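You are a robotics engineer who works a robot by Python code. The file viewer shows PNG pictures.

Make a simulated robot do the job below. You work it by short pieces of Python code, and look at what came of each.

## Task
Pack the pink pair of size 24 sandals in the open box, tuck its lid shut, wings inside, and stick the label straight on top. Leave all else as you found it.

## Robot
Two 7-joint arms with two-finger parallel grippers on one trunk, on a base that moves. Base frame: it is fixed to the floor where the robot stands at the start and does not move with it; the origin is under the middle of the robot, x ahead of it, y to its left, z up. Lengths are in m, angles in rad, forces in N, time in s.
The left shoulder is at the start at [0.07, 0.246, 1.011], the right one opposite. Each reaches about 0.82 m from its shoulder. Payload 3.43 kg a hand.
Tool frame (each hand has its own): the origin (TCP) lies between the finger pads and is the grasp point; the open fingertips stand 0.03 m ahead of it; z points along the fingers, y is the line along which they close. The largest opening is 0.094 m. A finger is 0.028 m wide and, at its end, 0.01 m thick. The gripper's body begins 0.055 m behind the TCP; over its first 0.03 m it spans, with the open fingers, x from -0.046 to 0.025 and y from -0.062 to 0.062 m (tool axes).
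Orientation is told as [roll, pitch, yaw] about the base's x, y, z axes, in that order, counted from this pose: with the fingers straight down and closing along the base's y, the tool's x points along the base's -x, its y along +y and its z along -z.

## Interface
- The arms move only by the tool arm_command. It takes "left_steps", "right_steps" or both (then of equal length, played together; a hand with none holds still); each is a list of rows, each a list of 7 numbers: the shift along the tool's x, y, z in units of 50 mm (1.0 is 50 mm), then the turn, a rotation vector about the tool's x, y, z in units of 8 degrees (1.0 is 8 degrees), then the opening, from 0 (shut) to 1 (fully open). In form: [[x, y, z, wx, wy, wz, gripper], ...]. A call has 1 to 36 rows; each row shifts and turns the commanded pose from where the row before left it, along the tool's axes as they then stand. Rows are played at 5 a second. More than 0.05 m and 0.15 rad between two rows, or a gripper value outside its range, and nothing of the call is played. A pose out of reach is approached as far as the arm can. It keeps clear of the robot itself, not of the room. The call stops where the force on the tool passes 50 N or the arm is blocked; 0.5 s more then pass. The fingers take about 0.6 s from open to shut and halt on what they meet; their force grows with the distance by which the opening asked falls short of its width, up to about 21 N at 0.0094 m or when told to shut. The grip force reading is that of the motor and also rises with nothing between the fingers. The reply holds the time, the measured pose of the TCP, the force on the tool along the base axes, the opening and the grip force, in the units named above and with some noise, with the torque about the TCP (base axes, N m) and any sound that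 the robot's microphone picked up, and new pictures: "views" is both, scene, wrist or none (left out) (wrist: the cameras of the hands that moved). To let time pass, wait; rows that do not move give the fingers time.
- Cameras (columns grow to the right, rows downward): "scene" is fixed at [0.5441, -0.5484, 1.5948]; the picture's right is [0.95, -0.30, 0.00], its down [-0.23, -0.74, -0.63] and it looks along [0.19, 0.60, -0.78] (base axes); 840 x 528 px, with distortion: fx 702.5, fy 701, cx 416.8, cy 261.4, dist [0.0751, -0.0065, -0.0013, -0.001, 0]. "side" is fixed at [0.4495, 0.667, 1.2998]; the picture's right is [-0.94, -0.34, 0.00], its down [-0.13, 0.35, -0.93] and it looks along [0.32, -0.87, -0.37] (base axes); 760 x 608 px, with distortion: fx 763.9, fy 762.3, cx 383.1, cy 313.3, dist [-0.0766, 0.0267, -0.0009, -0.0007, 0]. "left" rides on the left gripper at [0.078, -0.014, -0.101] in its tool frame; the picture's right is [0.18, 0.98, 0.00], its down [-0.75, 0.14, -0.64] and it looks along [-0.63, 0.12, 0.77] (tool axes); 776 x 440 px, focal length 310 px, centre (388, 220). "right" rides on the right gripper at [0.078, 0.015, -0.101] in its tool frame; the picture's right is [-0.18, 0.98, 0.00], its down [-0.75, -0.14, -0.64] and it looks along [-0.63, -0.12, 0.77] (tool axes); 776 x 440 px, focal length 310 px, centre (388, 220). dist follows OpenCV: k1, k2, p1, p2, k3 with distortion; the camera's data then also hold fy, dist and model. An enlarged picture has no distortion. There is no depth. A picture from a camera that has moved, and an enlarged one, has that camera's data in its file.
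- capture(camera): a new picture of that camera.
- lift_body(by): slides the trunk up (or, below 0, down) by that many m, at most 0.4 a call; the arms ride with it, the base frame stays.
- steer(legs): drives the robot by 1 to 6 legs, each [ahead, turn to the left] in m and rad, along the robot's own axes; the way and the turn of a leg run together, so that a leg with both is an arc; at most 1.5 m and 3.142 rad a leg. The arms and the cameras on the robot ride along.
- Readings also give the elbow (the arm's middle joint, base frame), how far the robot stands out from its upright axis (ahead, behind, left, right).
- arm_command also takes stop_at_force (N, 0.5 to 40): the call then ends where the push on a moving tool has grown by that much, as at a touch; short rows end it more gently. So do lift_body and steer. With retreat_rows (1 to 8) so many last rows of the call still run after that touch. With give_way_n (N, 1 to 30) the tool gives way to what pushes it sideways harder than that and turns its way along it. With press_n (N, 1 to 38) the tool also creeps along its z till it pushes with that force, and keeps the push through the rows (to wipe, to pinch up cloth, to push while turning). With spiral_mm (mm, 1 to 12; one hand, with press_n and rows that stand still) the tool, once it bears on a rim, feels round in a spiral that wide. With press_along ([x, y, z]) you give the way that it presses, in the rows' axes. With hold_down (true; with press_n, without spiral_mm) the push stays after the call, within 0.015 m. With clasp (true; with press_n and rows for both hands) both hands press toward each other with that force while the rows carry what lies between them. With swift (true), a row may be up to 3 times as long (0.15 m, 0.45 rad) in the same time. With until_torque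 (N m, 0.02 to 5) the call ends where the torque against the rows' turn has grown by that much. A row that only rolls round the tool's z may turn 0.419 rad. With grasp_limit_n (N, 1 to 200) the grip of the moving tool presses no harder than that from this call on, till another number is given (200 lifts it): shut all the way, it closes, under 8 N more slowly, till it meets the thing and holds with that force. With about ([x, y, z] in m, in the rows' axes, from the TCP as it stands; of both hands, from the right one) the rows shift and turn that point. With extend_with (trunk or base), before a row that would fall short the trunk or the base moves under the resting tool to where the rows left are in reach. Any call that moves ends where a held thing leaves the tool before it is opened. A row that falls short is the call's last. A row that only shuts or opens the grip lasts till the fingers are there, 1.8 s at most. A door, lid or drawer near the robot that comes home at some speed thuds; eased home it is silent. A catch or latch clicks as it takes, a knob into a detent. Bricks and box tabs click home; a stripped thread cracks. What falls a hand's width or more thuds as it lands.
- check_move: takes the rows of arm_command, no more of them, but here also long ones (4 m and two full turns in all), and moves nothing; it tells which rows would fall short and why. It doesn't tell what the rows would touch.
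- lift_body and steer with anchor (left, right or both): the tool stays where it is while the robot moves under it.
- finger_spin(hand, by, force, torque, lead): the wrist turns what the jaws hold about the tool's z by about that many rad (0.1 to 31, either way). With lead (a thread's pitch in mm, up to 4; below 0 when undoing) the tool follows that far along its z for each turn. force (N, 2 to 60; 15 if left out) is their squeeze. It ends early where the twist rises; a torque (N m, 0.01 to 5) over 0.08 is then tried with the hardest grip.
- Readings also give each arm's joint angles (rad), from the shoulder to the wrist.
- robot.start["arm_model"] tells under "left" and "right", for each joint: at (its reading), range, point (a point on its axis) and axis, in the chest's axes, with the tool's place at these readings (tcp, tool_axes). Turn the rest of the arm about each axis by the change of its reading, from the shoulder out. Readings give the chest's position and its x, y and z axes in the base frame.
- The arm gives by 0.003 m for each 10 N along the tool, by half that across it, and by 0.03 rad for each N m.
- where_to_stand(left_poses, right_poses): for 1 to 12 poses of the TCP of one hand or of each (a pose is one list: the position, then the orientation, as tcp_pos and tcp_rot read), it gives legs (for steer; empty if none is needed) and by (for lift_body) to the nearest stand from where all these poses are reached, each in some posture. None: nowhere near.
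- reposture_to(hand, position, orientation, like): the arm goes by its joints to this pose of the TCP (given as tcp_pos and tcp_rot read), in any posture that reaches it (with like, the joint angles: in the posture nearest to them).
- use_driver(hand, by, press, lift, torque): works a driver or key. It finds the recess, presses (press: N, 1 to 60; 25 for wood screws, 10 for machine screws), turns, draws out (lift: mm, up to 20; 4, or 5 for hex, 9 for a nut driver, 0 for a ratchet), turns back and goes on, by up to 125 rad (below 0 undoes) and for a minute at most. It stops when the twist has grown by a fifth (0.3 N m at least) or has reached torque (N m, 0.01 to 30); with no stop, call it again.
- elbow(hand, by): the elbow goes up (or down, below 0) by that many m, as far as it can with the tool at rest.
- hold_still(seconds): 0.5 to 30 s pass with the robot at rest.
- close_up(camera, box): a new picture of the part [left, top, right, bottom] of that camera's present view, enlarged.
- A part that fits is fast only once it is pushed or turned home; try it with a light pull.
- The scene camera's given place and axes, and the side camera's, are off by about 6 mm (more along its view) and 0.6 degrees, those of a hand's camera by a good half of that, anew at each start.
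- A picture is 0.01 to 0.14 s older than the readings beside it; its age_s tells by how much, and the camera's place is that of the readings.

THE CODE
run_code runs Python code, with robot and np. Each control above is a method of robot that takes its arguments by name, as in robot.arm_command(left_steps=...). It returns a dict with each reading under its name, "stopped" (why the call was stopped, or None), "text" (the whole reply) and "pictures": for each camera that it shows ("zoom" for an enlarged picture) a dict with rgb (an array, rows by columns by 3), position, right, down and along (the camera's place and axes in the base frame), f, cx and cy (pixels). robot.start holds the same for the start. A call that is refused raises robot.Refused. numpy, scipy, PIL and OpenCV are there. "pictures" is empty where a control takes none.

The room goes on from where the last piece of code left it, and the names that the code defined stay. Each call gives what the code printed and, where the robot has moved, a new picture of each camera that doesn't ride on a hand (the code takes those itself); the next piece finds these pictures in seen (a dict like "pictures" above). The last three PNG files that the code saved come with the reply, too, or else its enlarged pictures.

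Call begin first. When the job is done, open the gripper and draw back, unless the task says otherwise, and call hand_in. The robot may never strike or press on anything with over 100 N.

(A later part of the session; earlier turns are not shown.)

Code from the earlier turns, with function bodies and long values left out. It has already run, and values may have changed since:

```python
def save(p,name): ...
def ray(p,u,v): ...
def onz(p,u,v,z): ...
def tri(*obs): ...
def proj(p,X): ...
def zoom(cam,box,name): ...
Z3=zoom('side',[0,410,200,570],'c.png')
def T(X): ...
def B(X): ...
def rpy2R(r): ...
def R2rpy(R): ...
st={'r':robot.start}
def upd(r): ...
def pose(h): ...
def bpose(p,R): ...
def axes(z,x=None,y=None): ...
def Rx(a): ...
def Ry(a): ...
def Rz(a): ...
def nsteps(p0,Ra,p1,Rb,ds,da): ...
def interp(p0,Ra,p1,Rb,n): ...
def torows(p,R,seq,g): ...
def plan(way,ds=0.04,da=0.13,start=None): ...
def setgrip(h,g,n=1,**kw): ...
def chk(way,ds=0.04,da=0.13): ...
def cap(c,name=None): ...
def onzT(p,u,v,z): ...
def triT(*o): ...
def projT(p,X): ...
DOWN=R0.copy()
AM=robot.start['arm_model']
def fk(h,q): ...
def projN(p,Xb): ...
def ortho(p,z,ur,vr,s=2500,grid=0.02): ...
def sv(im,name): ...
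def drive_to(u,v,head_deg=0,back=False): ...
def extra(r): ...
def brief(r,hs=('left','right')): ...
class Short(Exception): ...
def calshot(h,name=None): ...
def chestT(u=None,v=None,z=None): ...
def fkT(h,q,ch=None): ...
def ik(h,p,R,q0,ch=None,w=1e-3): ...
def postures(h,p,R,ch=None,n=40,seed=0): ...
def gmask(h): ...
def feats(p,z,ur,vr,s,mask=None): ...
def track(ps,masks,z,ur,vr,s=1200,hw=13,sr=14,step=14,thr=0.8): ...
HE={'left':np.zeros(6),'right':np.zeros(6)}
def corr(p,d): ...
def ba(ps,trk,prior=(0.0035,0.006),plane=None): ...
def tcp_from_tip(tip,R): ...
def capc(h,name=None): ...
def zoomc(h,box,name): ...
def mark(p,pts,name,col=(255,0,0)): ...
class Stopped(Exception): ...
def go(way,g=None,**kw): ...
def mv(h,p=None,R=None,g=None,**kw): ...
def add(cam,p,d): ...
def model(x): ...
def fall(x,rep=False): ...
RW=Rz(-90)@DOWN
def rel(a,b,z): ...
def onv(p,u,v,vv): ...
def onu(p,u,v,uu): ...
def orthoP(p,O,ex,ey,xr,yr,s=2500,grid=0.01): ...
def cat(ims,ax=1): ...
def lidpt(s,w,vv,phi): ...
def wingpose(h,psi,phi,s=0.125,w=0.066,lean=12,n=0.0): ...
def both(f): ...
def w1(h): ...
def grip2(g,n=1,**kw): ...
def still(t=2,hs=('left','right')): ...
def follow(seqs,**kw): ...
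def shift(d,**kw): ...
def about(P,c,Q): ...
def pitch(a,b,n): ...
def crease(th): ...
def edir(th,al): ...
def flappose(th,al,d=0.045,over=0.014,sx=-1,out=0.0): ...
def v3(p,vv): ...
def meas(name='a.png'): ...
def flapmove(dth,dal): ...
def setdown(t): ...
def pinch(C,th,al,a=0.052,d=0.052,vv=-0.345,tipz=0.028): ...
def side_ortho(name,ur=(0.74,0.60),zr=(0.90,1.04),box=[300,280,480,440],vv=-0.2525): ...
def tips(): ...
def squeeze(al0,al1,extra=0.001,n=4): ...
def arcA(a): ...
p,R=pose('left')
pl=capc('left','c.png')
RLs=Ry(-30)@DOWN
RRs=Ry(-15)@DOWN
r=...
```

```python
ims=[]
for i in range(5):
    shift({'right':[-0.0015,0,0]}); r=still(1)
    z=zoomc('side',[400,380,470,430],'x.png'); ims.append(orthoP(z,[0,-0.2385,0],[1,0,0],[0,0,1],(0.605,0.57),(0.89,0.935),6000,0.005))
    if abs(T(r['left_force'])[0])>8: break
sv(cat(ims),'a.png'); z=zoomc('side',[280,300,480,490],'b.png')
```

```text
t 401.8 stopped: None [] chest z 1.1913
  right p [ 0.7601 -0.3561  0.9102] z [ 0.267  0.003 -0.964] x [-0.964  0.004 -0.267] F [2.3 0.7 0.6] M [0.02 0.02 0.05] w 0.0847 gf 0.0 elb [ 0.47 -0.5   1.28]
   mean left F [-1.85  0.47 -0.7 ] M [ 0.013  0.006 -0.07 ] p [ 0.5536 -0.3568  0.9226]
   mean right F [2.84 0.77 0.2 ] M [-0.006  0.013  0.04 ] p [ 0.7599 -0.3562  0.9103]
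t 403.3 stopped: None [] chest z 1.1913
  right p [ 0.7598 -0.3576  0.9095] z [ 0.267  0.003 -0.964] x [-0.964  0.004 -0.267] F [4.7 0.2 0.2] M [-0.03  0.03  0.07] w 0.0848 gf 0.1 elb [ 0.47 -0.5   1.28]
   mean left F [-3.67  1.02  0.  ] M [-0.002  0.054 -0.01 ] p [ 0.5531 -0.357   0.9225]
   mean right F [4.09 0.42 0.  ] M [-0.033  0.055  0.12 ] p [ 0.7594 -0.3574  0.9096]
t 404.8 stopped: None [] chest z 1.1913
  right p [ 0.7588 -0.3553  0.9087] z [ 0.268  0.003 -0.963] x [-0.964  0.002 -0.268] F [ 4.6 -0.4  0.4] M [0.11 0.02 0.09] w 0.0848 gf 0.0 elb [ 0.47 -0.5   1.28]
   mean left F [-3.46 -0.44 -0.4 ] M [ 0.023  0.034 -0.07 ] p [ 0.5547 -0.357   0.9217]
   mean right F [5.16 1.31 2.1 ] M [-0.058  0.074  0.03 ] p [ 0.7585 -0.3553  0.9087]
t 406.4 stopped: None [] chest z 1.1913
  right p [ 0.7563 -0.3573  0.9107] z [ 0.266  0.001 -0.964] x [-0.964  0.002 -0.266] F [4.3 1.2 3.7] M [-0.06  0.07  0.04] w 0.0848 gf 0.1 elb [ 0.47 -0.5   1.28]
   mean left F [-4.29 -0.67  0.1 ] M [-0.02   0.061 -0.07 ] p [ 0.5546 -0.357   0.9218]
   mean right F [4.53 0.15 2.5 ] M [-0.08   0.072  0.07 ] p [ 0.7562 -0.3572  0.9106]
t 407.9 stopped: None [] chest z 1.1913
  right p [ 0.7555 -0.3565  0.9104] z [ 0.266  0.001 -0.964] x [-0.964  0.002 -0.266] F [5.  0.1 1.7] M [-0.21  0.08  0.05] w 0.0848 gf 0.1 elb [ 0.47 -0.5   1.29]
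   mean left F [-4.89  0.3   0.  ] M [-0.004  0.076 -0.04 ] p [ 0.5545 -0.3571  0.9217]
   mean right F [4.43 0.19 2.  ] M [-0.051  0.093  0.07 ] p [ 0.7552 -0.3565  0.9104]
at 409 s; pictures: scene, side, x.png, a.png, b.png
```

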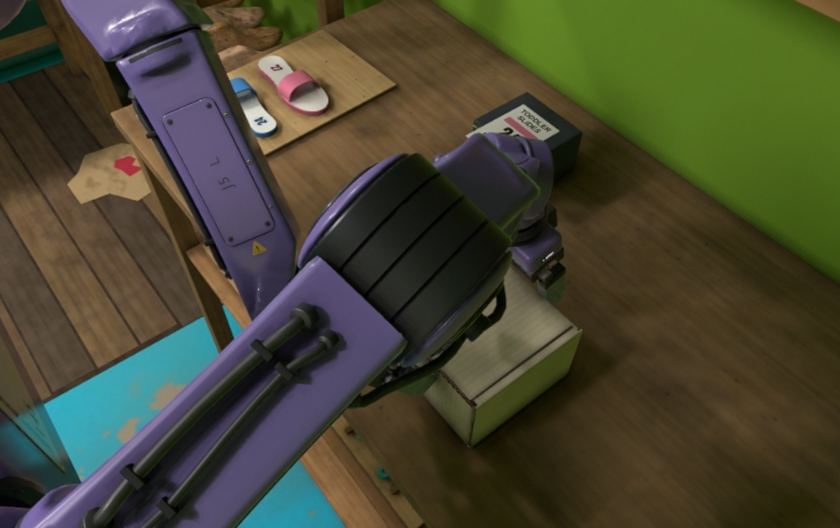

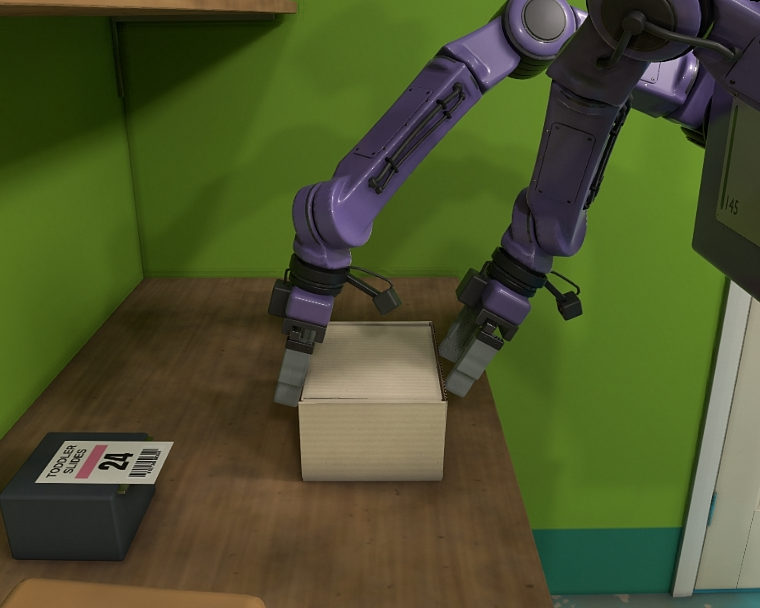

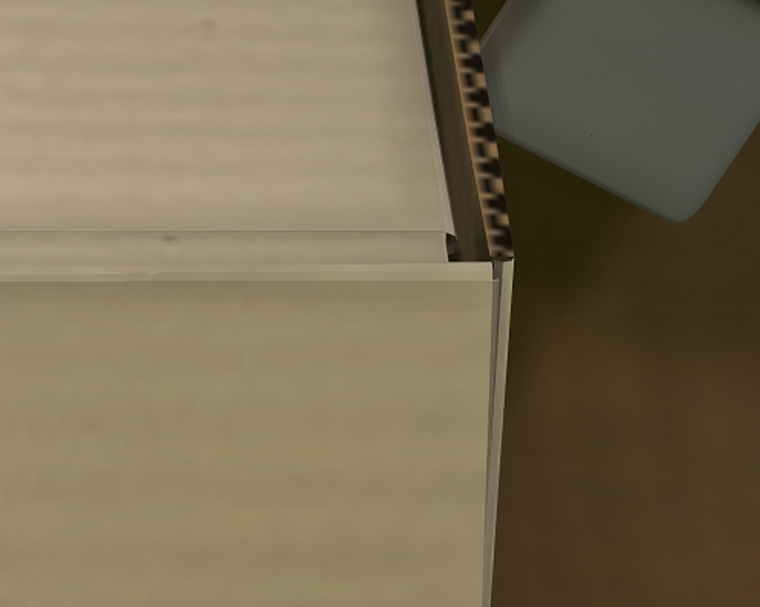

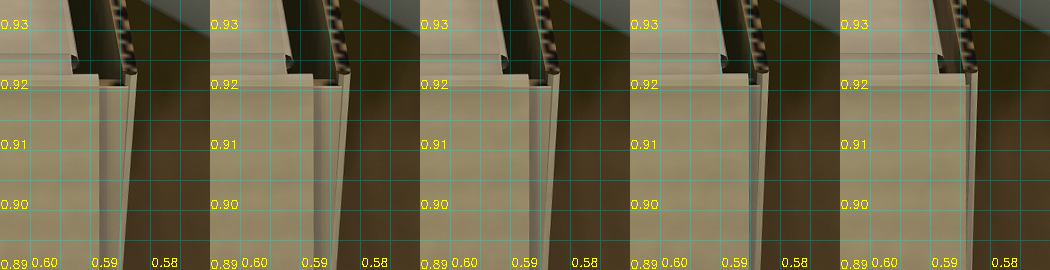

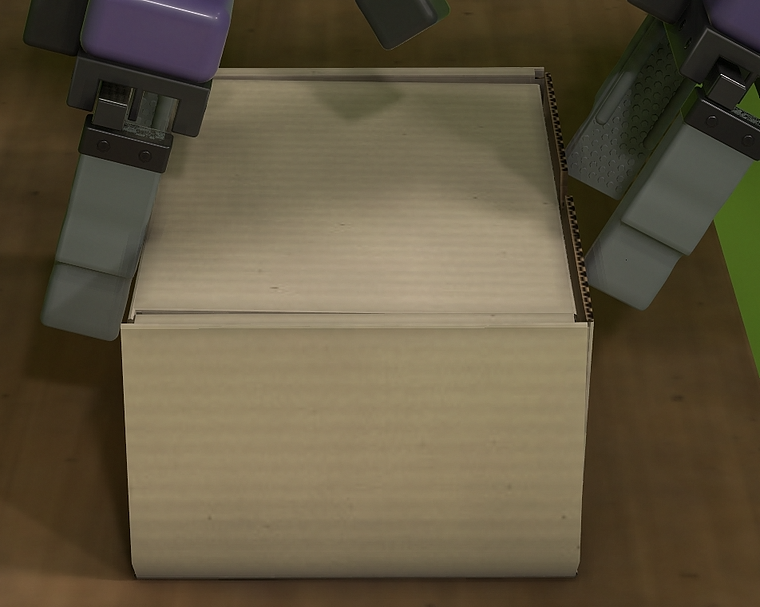

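```python
ims=[]
def wallpic():
    z=zoomc('side',[400,380,470,430],'x.png'); return orthoP(z,[0,-0.2385,0],[1,0,0],[0,0,1],(0.605,0.57),(0.89,0.935),6000,0.005)
for i in range(2):
    shift({'right':[-0.0012,0,0]}); r=still(1); ims.append(wallpic())
    if abs(T(r['left_force'])[0])>7: break
shift({'right':[0.008,0,0],'left':[-0.008,0,0]}); still(3); ims.append(wallpic())
go({'right':[([0.775,-0.356,0.99],RRs),([0.66,-0.58,1.05],Rz(20)@DOWN)],'left':[([0.53,-0.355,0.99],RLs),([0.56,-0.2,1.04],Ry(-10)@DOWN)]},ds=0.025)
still(3); ims.append(wallpic())
sv(cat(ims),'a.png'); z=zoomc('side',[280,300,480,490],'b.png'); zoom('scene',[330,190,600,460],'c.png');
```

```text
t 409.4 stopped: None [] chest z 1.1913
  right p [ 0.7547 -0.3565  0.9104] z [ 0.266  0.001 -0.964] x [-0.964  0.002 -0.266] F [ 5.2 -0.2  1.9] M [-0.    0.08  0.12] w 0.0848 gf 0.0 elb [ 0.47 -0.5   1.29]
   mean left F [-4.05 -0.01 -0.5 ] M [ 0.008  0.05  -0.02 ] p [ 0.5546 -0.357   0.9218]
   mean right F [ 6.25 -0.37  2.  ] M [-0.06   0.097  0.08 ] p [ 0.7547 -0.3565  0.9104]
t 410.9 stopped: None [] chest z 1.1913
  right p [ 0.7539 -0.3576  0.91  ] z [ 0.268  0.001 -0.964] x [-0.964  0.002 -0.268] F [ 6.2 -0.   1.3] M [0.12 0.09 0.14] w 0.0846 gf 0.0 elb [ 0.47 -0.5   1.29]
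   mean left F [-3.41  0.29 -0.4 ] M [-0.009  0.12  -0.07 ] p [ 0.5543 -0.357   0.9218]
   mean right F [6.2  0.93 1.7 ] M [-0.054  0.115  0.06 ] p [ 0.7538 -0.3576  0.91  ]
t 412.9 stopped: None [] chest z 1.1913
  right p [ 0.7598 -0.3565  0.9105] z [ 0.263  0.002 -0.965] x [-0.965  0.001 -0.263] F [-0.  -0.3 -0.4] M [ 0.01 -0.    0.01] w 0.0847 gf 0.1 elb [ 0.47 -0.5   1.28]
  left p [ 0.5473 -0.3575  0.9226] z [ 0.496 -0.002 -0.868] x [-0.868 -0.004 -0.496] F [ 0.3 -0.3 -0.5] M [-0.02  0.01 -0.02] w 0.0848 gf 0.2 elb [ 0.44 -0.13  1.33]
   mean left F [ 0.04  0.41 -0.6 ] M [0.048 0.014 0.   ] p [ 0.5473 -0.3575  0.9226]
   mean right F [0.18 0.79 0.6 ] M [ 0.031 -0.033 -0.01 ] p [ 0.76   -0.3562  0.9104]
t 419.7 stopped: None [] chest z 1.1914
  right p [ 0.6633 -0.5791  1.0486] z [-0.     0.004 -1.   ] x [-0.94  -0.341 -0.001] F [-0.4  0.  -0.2] M [ 0.01 -0.04  0.  ] w 0.0847 gf 0.1 elb [ 0.37 -0.69  1.36]
  left p [ 0.5604 -0.2007  1.0406] z [ 0.171  0.    -0.985] x [-0.985  0.004 -0.171] F [ 0.2 -0.8  0.6] M [ 0.01  0.03 -0.01] w 0.0848 gf 0.1 elb [0.4  0.08 1.36]
   mean left F [-0.31  0.33 -0.1 ] M [-0.019  0.007  0.   ] p [ 0.56   -0.201   1.0405]
   mean right F [-0.74  0.59 -0.3 ] M [0.02  0.025 0.01 ] p [ 0.6631 -0.579   1.0486]
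at 423 s; pictures: scene, side, a.png, b.png, c.png
```

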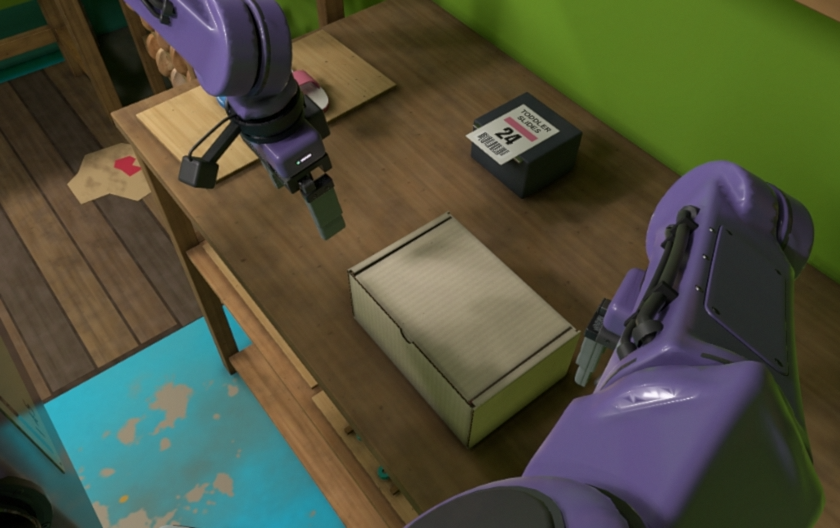

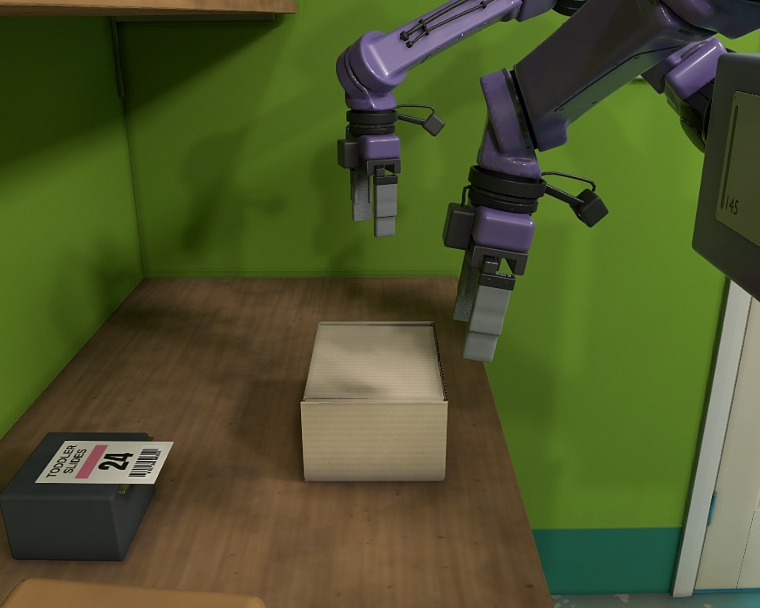

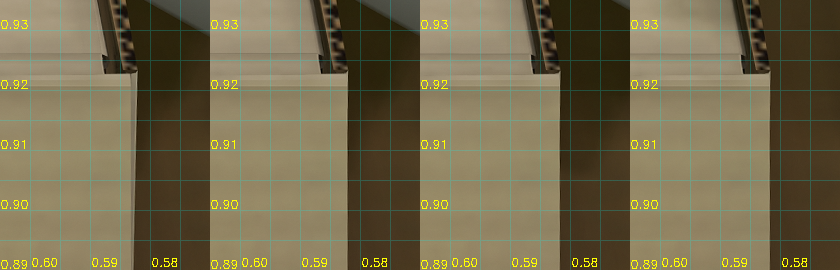

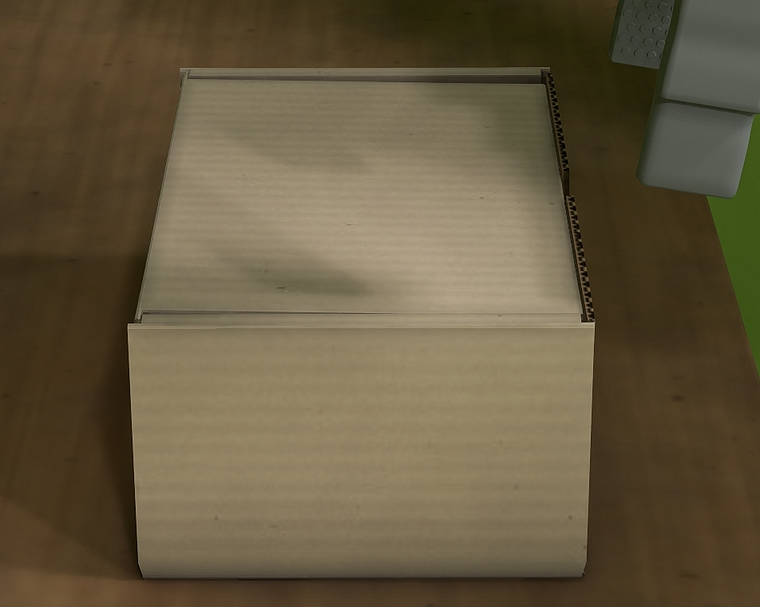

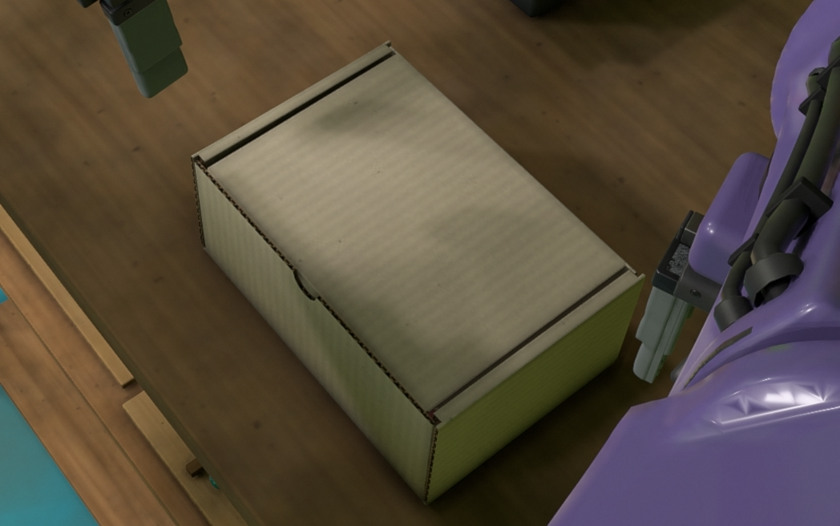

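```python
mv('left',[0.84,-0.15,1.02],Ry(-12)@DOWN,g=1.0)
pl=corr(calshot('left','a.png'),HE['left']); zl=zoomc('left',[270,60,520,280],'x.png')
zs=zoomc('side',[0,410,200,570],'x.png'); zc=zoomc('scene',[450,80,600,210],'b.png')
sv(cat([ortho(zl,0.8964,(0.85,1.0),(-0.22,-0.10),4000,0.01),ortho(corr(Z3,HE['side']),0.8964,(0.85,1.0),(-0.22,-0.10),4000,0.01)]),'c.png')
RH=axes([1,0,0],x=[0,1,0])
for e,q,m in postures('left',[0.855,-0.16,0.8965],RH,n=20): print(e.round(2),q.round(2),round(m,2))
print(st['r']['left_joint angles'])
```

```text
t 424.9 stopped: None [] chest z 1.1895
  left p [ 0.8406 -0.1486  1.0159] z [ 0.201 -0.003 -0.98 ] x [-0.98  -0.005 -0.201] F [-0.7  0.1 -0.6] M [-0.02  0.02 -0.03] w 0.0938 gf 0.0 elb [ 0.49 -0.03  1.24]
[0.42 0.04 1.  ] [ 0.82  0.36  1.9   1.12 -1.17  0.91 -2.99] 0.02
[0.42 0.04 1.01] [ 0.84  0.37  1.86  1.12 -1.16  0.93 -2.97] 0.03
[0.42 0.04 1.02] [ 0.88  0.37  1.79  1.12 -1.13  0.96 -2.96] 0.05
[0.45 0.04 1.06] [ 1.1   0.38  1.4   1.12 -0.96  1.11 -2.83] 0.17
[0.46 0.04 1.07] [ 1.17  0.37  1.29  1.12  2.86 -1.15  0.98] 0.0
[0.48 0.01 1.12] [ 1.41  0.24  0.84  1.12 -0.67  1.27 -2.6 ] 0.41
[ 0.49 -0.02  1.15] [ 1.51  0.12  0.59  1.12 -0.51  1.31 -2.46] 0.52
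[ 0.47 -0.15  1.17] [ 1.61 -0.4  -0.22  1.12  0.13  1.22 -1.91] 0.0
[ 0.47 -0.15  1.17] [ 1.61 -0.4  -0.22  1.12  0.13  1.22 -1.91] 0.0
[ 0.47 -0.14  1.17] [ 1.61 -0.37 -0.17  1.12 -2.37 -1.23  1.88] 0.03
[1.78, 0.127, 1.011, 0.656, -0.681, -1.475, 0.895]
at 425 s; pictures: scene, side, x.png, b.png, c.png
```

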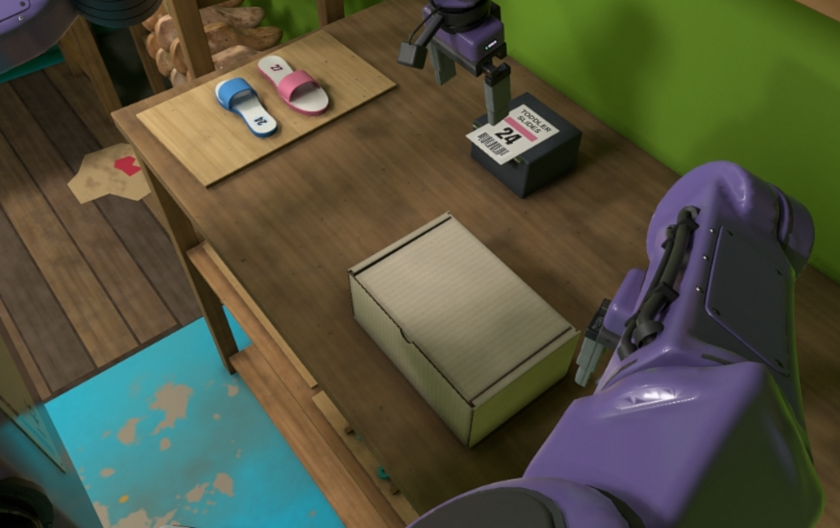

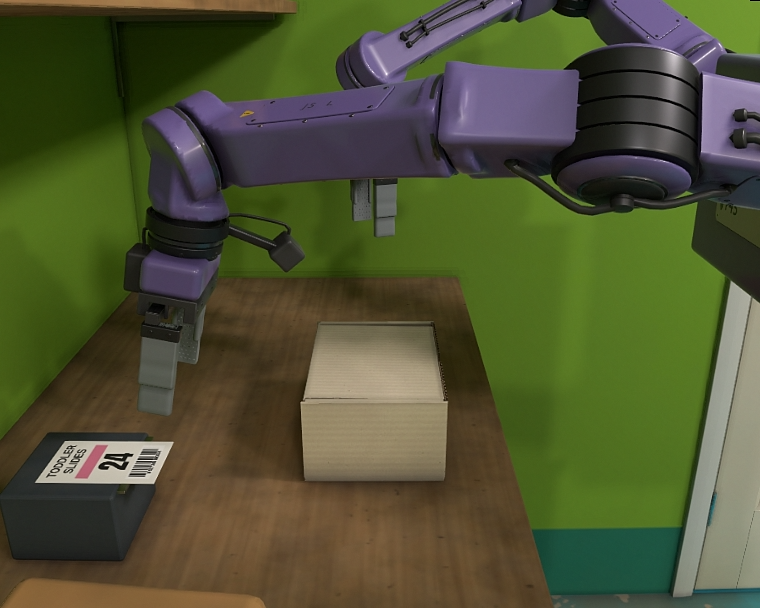

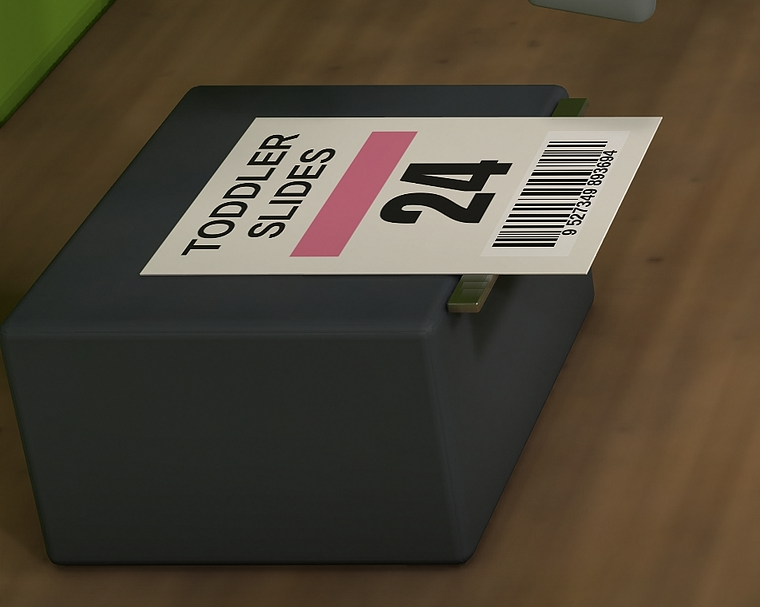

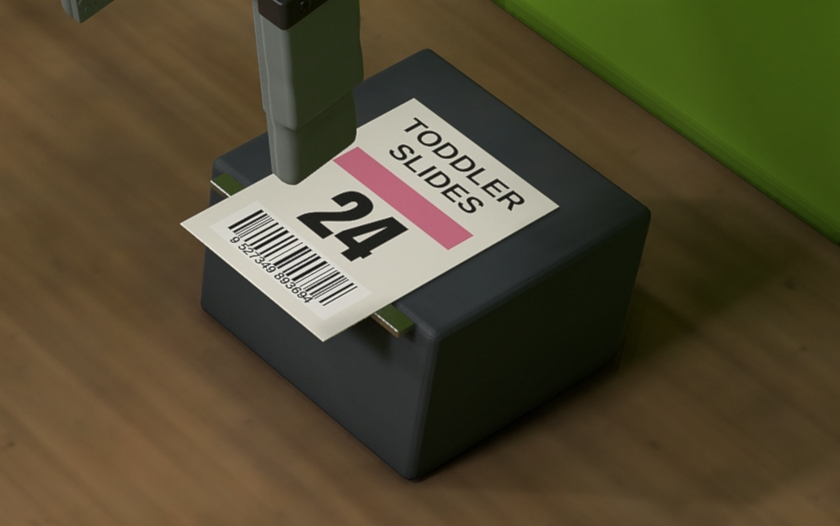

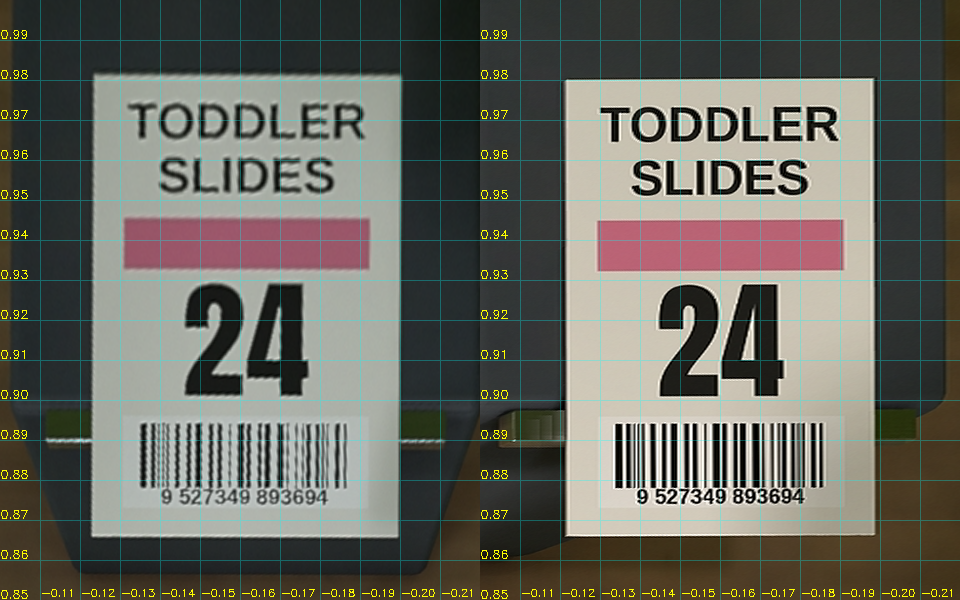

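```python
lo,hi=np.array(AM['left']['range']).T
Ppick=np.array([0.854,-0.161,0.8965]);Pplace=np.array([0.594,-0.351,0.94]);Rplace=Ry(8)@RH
print(Rplace)
path=[(np.array([0.70,-0.10,1.02]),RH),(np.array([0.80,-0.161,0.8965]),RH),(Ppick,RH),(np.array([0.82,-0.161,1.0]),RH),(np.array([0.62,-0.30,1.0]),RH),(Pplace,Rplace)]
for e,q0,m in postures('left',*path[0],n=24):
    q=q0;mm=m;err=0;es=[]
    for a,A in plan({'left':path[1:]},ds=0.05,da=0.2,start={'left':path[0]})['left']:
        q,e_=ik('left',a,A,q);mm=min(mm,np.min(np.minimum(q-lo,hi-q)));err=max(err,e_)
    print(e.round(2),q0.round(2),'->',q.round(2),fkT('left',q)[2][3].round(2),round(mm,2),round(err,4))
```

```text
[[ 0.      0.1392  0.9903]
 [ 1.      0.      0.    ]
 [ 0.      0.9903 -0.1392]]
[0.27 0.12 0.96] [ 0.16  0.64  2.57  2.13 -0.93  0.98  2.52] -> [ 0.02 -0.05  2.16  1.8  -1.6   1.25  2.39] [ 0.22 -0.08  0.9 ] 0.0 0.0082
[0.33 0.18 1.04] [ 0.59  0.93  2.08  2.13  2.86 -1.25  0.34] -> [ 0.43  0.14  1.83  1.8   2.72 -1.7   0.3 ] [ 0.33 -0.03  0.93] 0.0 0.0
[0.35 0.19 1.08] [ 0.93  1.    1.72  2.13 -0.96  1.37  2.92] -> [ 0.02 -0.05  2.16  1.8  -1.6   1.25  2.39] [ 0.22 -0.08  0.9 ] 0.0 0.0082
[0.36 0.19 1.09] [ 0.99  1.    1.66  2.13 -0.95  1.39  2.94] -> [ 0.02 -0.05  2.16  1.8  -1.6   1.25  2.39] [ 0.22 -0.08  0.9 ] 0.0 0.0082
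[0.42 0.15 1.22] [ 1.81  0.79  0.76  2.13 -0.84  1.66 -3.  ] -> [ 1.74 -0.27  0.79  1.8  -0.35  2.18 -3.  ] [ 0.47 -0.14  1.21] 0.0 0.0
[0.42 0.15 1.22] [ 1.82  0.79  0.76  2.13 -0.84  1.66 -3.  ] -> [ 1.74 -0.27  0.79  1.8  -0.35  2.18 -3.  ] [ 0.47 -0.14  1.21] 0.0 0.0
[0.42 0.15 1.22] [ 1.82  0.79  0.76  2.13 -0.84  1.66 -3.  ] -> [ 1.74 -0.27  0.79  1.8  -0.35  2.18 -3.  ] [ 0.47 -0.14  1.21] 0.0 0.0
[0.42 0.15 1.22] [ 1.82  0.79  0.76  2.13 -0.84  1.66 -3.  ] -> [ 1.74 -0.27  0.79  1.8  -0.35  2.18 -3.  ] [ 0.47 -0.14  1.21] 0.0 0.0
[0.42 0.15 1.22] [ 1.82  0.79  0.76  2.13 -0.84  1.66 -3.  ] -> [ 1.74 -0.27  0.79  1.8  -0.35  2.18 -3.  ] [ 0.47 -0.14  1.21] 0.0 0.0
[0.42 0.15 1.22] [ 1.82  0.79  0.76  2.13 -0.84  1.66 -3.  ] -> [ 1.74 -0.27  0.79  1.8  -0.35  2.18 -3.  ] [ 0.47 -0.14  1.21] 0.0 0.0
[0.44 0.11 1.27] [ 2.01  0.59  0.53  2.13 -0.75  1.74 -2.82] -> [ 1.74 -0.27  0.79  1.8  -0.35  2.18 -3.  ] [ 0.47 -0.14  1.21] 0.0 0.0
[0.44 0.11 1.27] [ 2.02  0.58  0.52  2.13 -0.75  1.75 -2.81] -> [ 1.74 -0.27  0.79  1.8  -0.35  2.18 -3.  ] [ 0.47 -0.14  1.21] 0.0 0.0
[0.44 0.11 1.28] [ 2.02  0.57  0.51  2.13 -2.81 -1.75  1.41] -> [ 1.45 -0.04  1.    1.8  -2.25 -2.31  1.43] [ 0.49 -0.07  1.14] 0.0 0.0
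[ 0.42 -0.15  1.34] [ 2.28 -0.4   0.02  2.13 -2.3  -1.67  2.27] -> [ 1.87 -0.4   0.71  1.8  -1.86 -2.06  1.75] [ 0.46 -0.17  1.24] 0.0 0.0
[ 0.42 -0.15  1.34] [ 2.28 -0.4   0.02  2.13 -0.17  1.67 -1.88] -> [ 1.87 -0.4   0.71  1.8  -0.1   2.06 -2.79] [ 0.46 -0.17  1.24] 0.0 0.0
at 425 s; pictures: none, as the robot has not moved
```

```python
way=[([0.78,-0.13,1.03],Ry(-20)@RW),([0.78,-0.14,1.02],Ry(-60)@RW),([0.80,-0.155,1.0],RH),([0.80,-0.161,0.8965],RH),(Ppick,RH),([0.82,-0.161,1.0],RH),([0.62,-0.30,1.0],RH),(Pplace,Rplace)]
chk({'left':way})
q=np.array(st['r']['left_joint angles'])
for i,(a,A) in enumerate(plan({'left':way},ds=0.03,da=0.13)['left']):
    q,e=ik('left',a,A,q)
    if i%3==0: print(i,a.round(3),A[:,2].round(2),q.round(2),round(e,4),fkT('left',q)[2][3].round(2))
```

```text
every row is in reach
0 [ 0.836 -0.147  1.018] [ 0.21  0.01 -0.98] [ 1.8   0.16  1.01  0.73 -0.72 -1.46  0.81] 0.0 [ 0.49 -0.02  1.24]
3 [ 0.822 -0.143  1.021] [ 0.24  0.02 -0.97] [ 1.85  0.25  1.03  0.93 -0.83 -1.41  0.54] 0.0 [0.48 0.01 1.25]
6 [ 0.808 -0.138  1.024] [ 0.28  0.03 -0.96] [ 1.88  0.34  1.06  1.1  -0.94 -1.37  0.26] 0.0 [0.48 0.03 1.26]
9 [ 0.794 -0.134  1.027] [ 0.31  0.02 -0.95] [ 1.9   0.43  1.09  1.25 -1.03 -1.35 -0.03] 0.0 [0.47 0.06 1.27]
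12 [ 0.78 -0.13  1.03] [ 0.34  0.   -0.94] [ 1.91  0.51  1.13  1.37 -1.12 -1.33 -0.34] 0.0 [0.46 0.08 1.27]
15 [ 0.78  -0.135  1.025] [ 0.64  0.   -0.77] [ 1.93  0.61  1.06  1.66 -1.7  -1.09 -0.  ] 0.0 [0.45 0.11 1.26]
18 [ 0.78 -0.14  1.02] [ 0.87  0.   -0.5 ] [ 1.83  0.67  1.06  1.82 -2.33 -1.14  0.44] 0.0 [0.44 0.12 1.24]
21 [ 0.792 -0.149  1.008] [ 0.98  0.   -0.21] [ 1.66  0.63  1.06  1.77 -2.8  -1.29  0.78] 0.0 [0.45 0.11 1.2 ]
24 [ 0.8   -0.156  0.974] [1. 0. 0.] [ 1.73  0.36  0.71  1.61 -2.86 -1.5   1.29] 0.0 [0.48 0.04 1.21]
27 [ 0.8   -0.161  0.896] [1. 0. 0.] [ 1.56  0.21  0.61  1.39 -2.86 -1.54  1.45] 0.0 [0.49 0.   1.16]
30 [ 0.845 -0.161  0.922] [1. 0. 0.] [ 1.62  0.13  0.54  1.26 -2.83 -1.36  1.44] 0.0 [ 0.49 -0.02  1.18]
33 [ 0.82  -0.161  1.   ] [1. 0. 0.] [ 1.86  0.23  0.58  1.57 -2.75 -1.43  1.37] 0.0 [0.48 0.01 1.25]
36 [ 0.753 -0.207  1.   ] [1. 0. 0.] [ 1.85  0.23  0.69  1.77 -2.61 -1.71  1.37] 0.0 [0.48 0.01 1.25]
39 [ 0.687 -0.254  1.   ] [1. 0. 0.] [ 1.76  0.19  0.82  1.9  -2.46 -2.01  1.4 ] 0.0 [ 0.49 -0.    1.22]
42 [ 0.62 -0.3   1.  ] [1. 0. 0.] [ 1.6   0.13  0.97  1.97 -2.31 -2.35  1.46] 0.0 [ 0.49 -0.03  1.18]
45 [ 0.594 -0.351  0.94 ] [ 0.99  0.   -0.14] [ 1.45 -0.04  0.99  1.8  -2.25 -2.31  1.44] 0.0 [ 0.49 -0.08  1.14]
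at 425 s; pictures: scene, side
```

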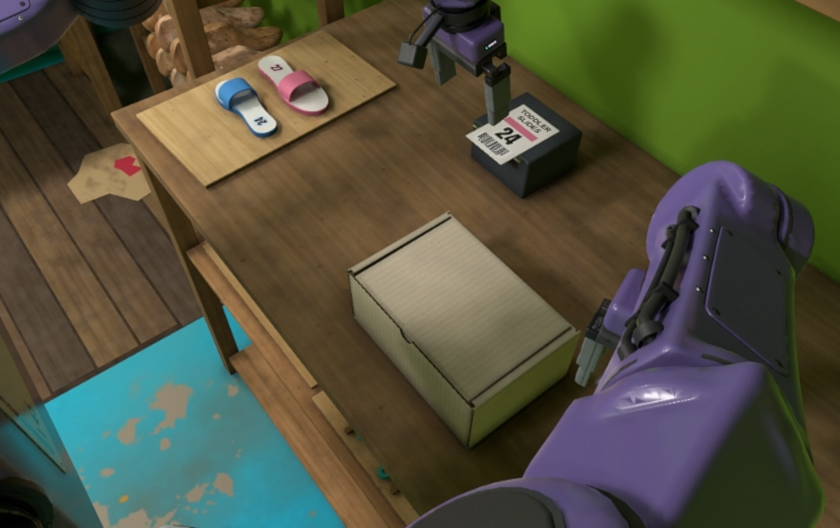

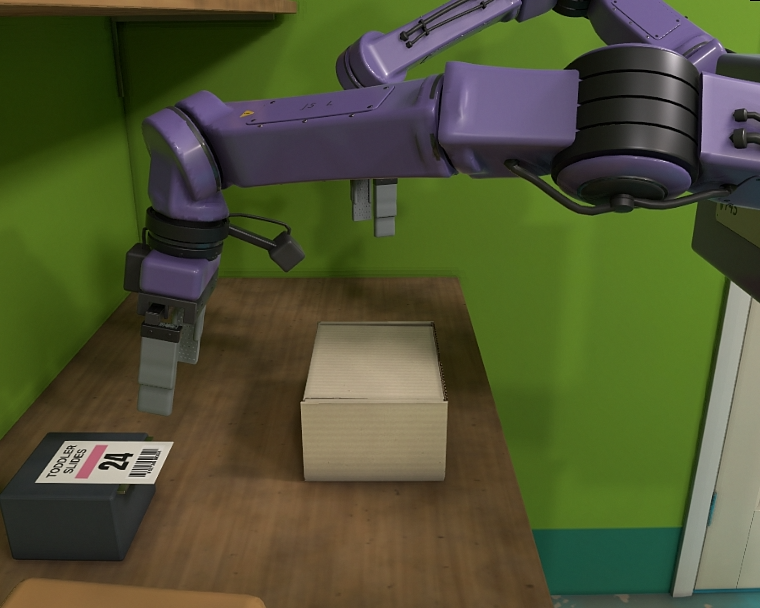

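```python
go({'left':way[:3]},g=0.25,ds=0.03,da=0.1)
mv('left',[0.80,-0.155,0.945],RH,ds=0.015)
print(st['r']['left_joint angles']); cap('left','a.png'); zoom('scene',[250,60,600,330],'b.png');
```

```text
t 431.8 stopped: None [] chest z 1.1894
  left p [ 0.8002 -0.1527  1.0036] z [ 1.    -0.002  0.006] x [ 0.002  1.    -0.003] F [-0.3 -0.5 -0.5] M [ 0.02 -0.01 -0.01] w 0.0232 gf 0.1 elb [0.48 0.06 1.22]
t 433.2 stopped: None [] chest z 1.1919
  left p [ 0.7989 -0.1561  0.9435] z [1.    0.001 0.   ] x [-0.001  1.     0.004] F [-0.7 -0.7 -1.1] M [0.01 0.01 0.  ] w 0.0232 gf 0.1 elb [ 0.49 -0.    1.22]
[1.749, 0.185, 0.515, 1.538, -2.751, -1.546, 1.499]
at 433 s; pictures: scene, side, a.png, b.png
```

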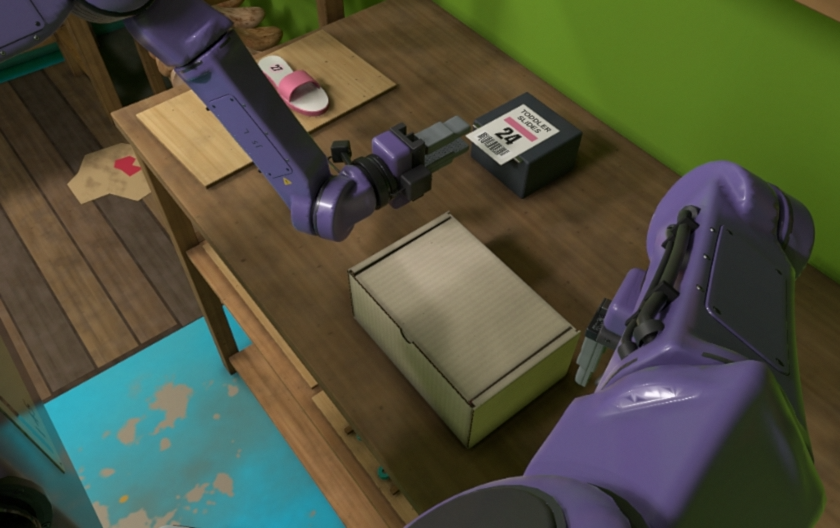

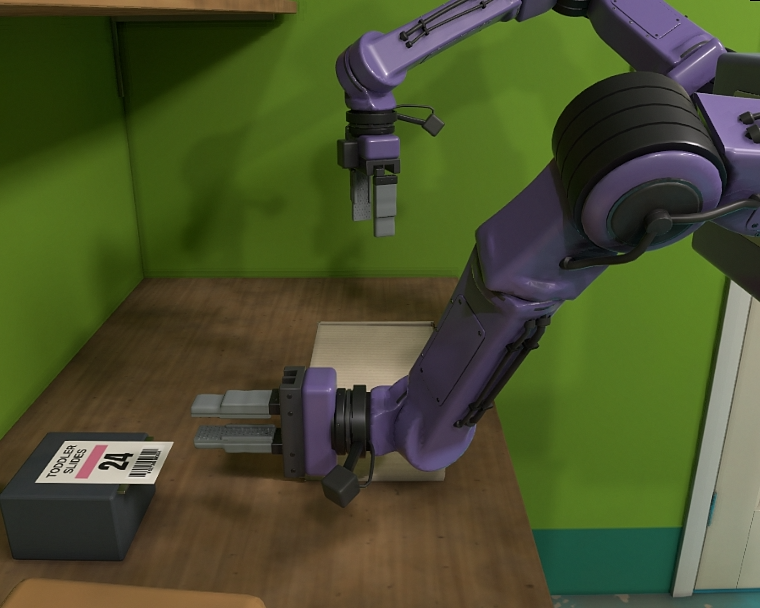

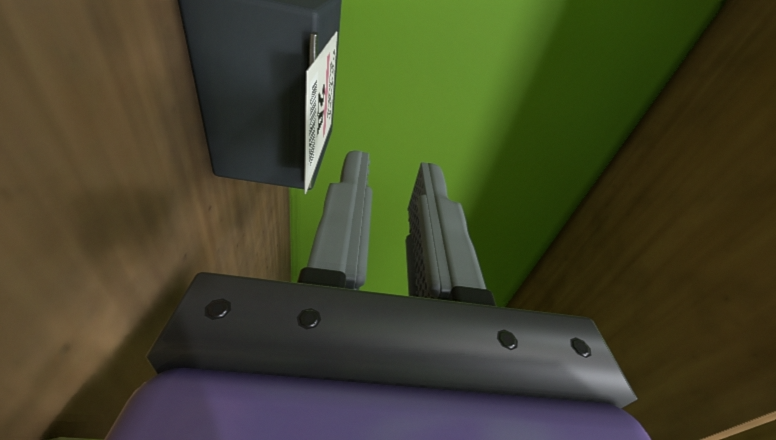

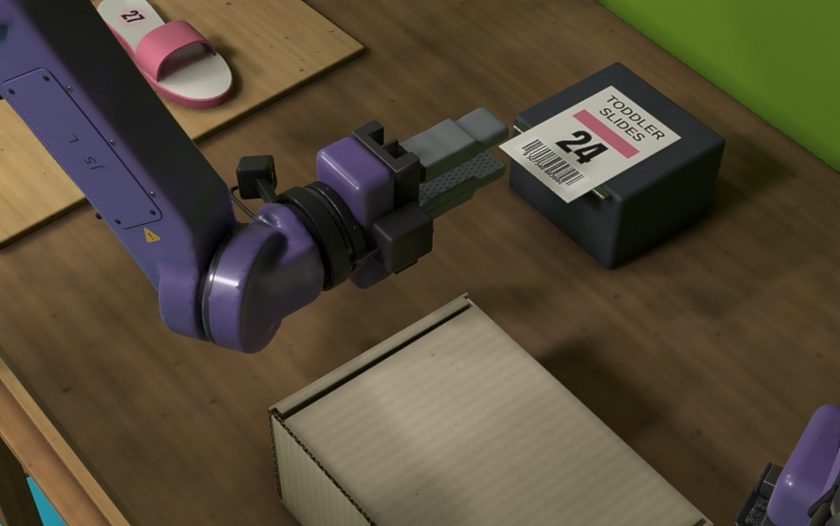

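```python
mv('left',[0.81,-0.159,0.905],RH,ds=0.008)
mv('left',[0.828,-0.160,0.8965],RH,ds=0.005)
mv('left',[0.828,-0.160,0.8965],RH)
zl=zoomc('left',[280,30,480,230],'a.png'); zs=zoomc('side',[80,400,280,540],'b.png'); zoom('scene',[300,80,600,300],'c.png');
```

```text
t 434.9 stopped: None [] chest z 1.1892
  left p [ 0.8102 -0.1596  0.9039] z [ 1.    -0.002 -0.003] x [ 0.002  1.    -0.004] F [-0.1 -0.2 -0.3] M [ 0.02 -0.02  0.02] w 0.0232 gf 0.0 elb [ 0.49 -0.05  1.2 ]
t 436.4 stopped: None [] chest z 1.1891
  left p [ 0.8281 -0.1587  0.8978] z [ 1.    -0.002  0.001] x [0.002 1.    0.002] F [0.2 0.  0.4] M [ 0.01  0.01 -0.02] w 0.0232 gf 0.0 elb [ 0.49 -0.07  1.19]
t 436.9 stopped: None [] chest z 1.1891
  left p [ 0.8286 -0.1587  0.8972] z [ 1.     0.005 -0.001] x [-0.005  1.     0.002] F [-0.3  1.   0.6] M [ 0.01 -0.04  0.03] w 0.0232 gf 0.0 elb [ 0.5  -0.07  1.19]
at 437 s; pictures: scene, side, a.png, b.png, c.png
```

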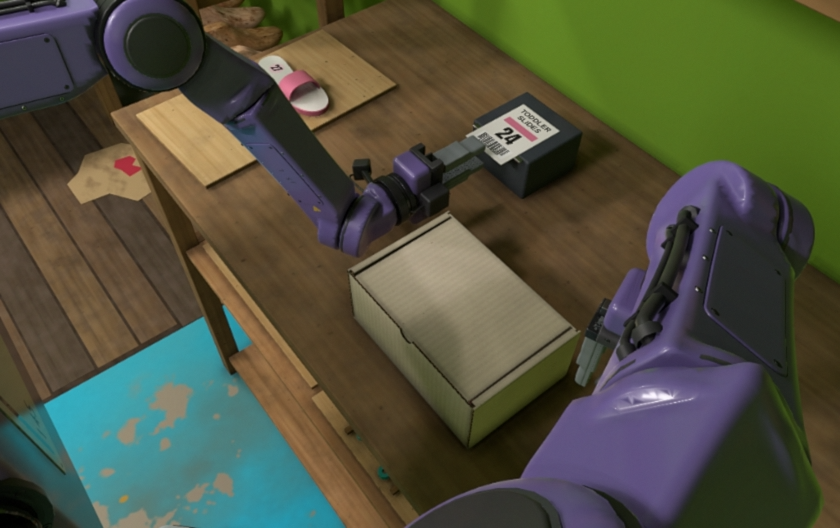

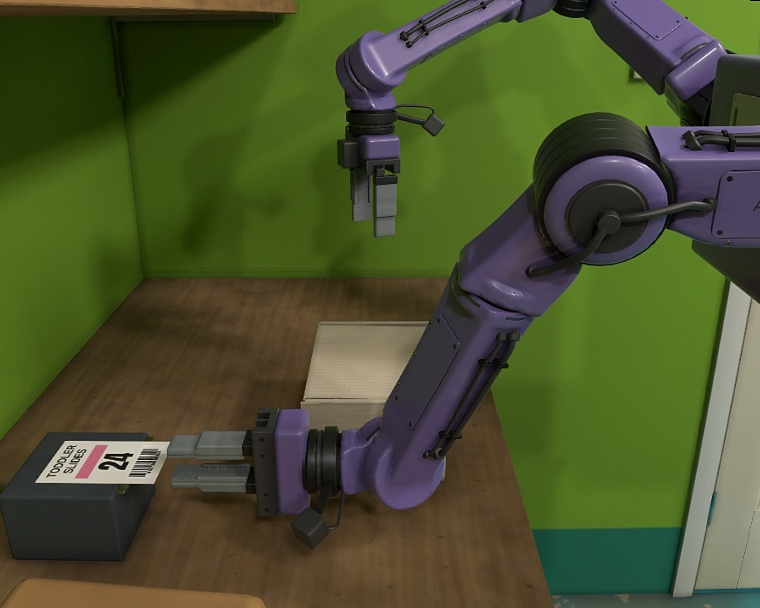

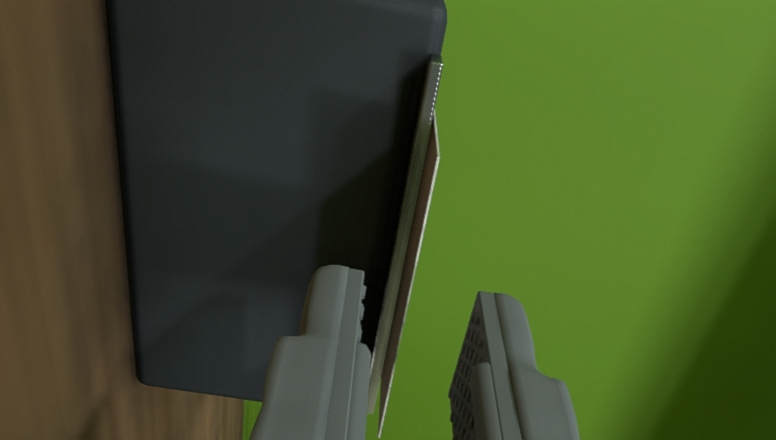

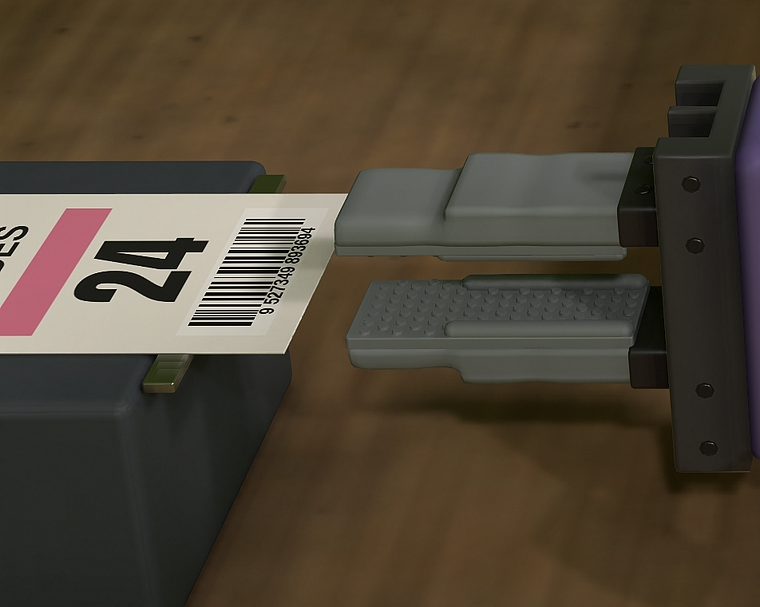

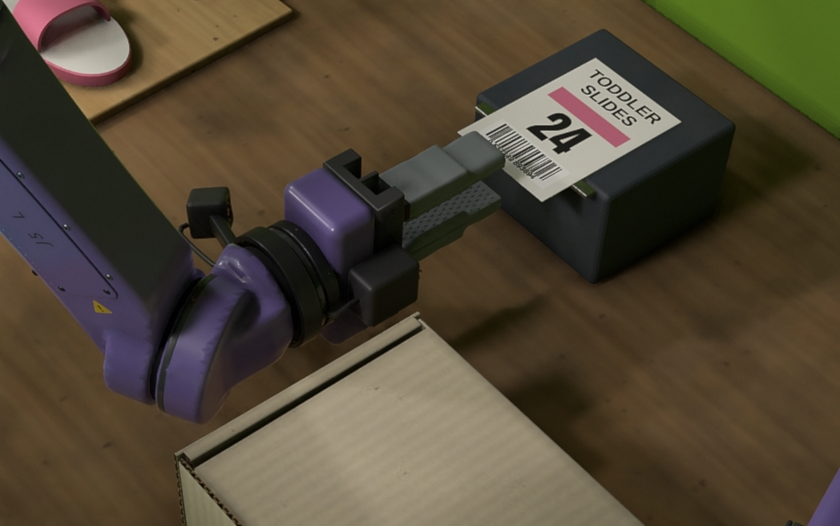

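```python
print(pose('left'),pose('right'))
pl=capc('left','l0.png')
ps=capc('side','s0.png')
```

```text
(array([ 0.8286, -0.1587,  0.8972]), array([[-0.005 ,  0.0008,  1.    ],
       [ 1.    , -0.002 ,  0.005 ],
       [ 0.002 ,  1.    , -0.0008]])) (array([ 0.6631, -0.5793,  1.0495]), array([[-0.94  , -0.3412, -0.0054],
       [-0.3412,  0.94  ,  0.0002],
       [ 0.005 ,  0.002 , -1.    ]]))
at 437 s; pictures: l0.png, s0.png
```

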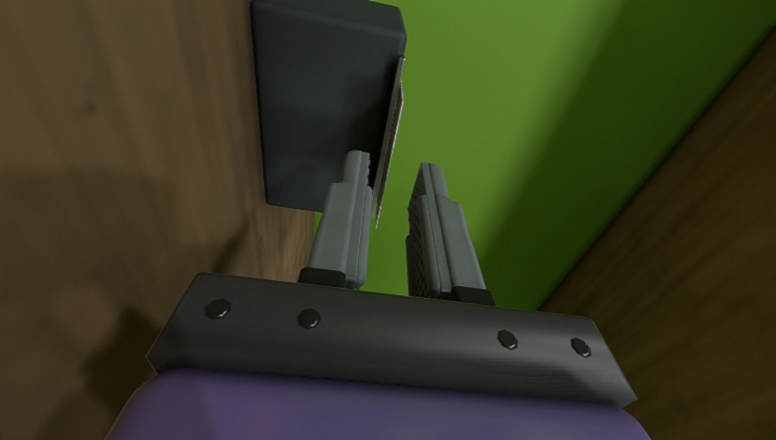

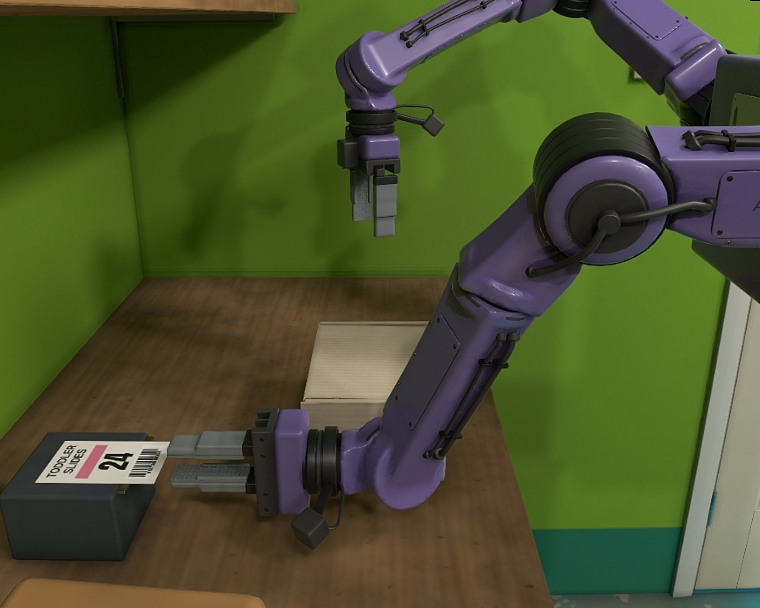

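```python
zl=zoomc('left',[300,30,500,250],'zl.png')
zs=zoomc('side',[20,410,260,540],'zs.png')
print(np.asarray(zl['rgb']).shape,np.asarray(zs['rgb']).shape)
```

```text
(440, 776, 3) (607, 760, 3)
at 437 s; pictures: zl.png, zs.png
```

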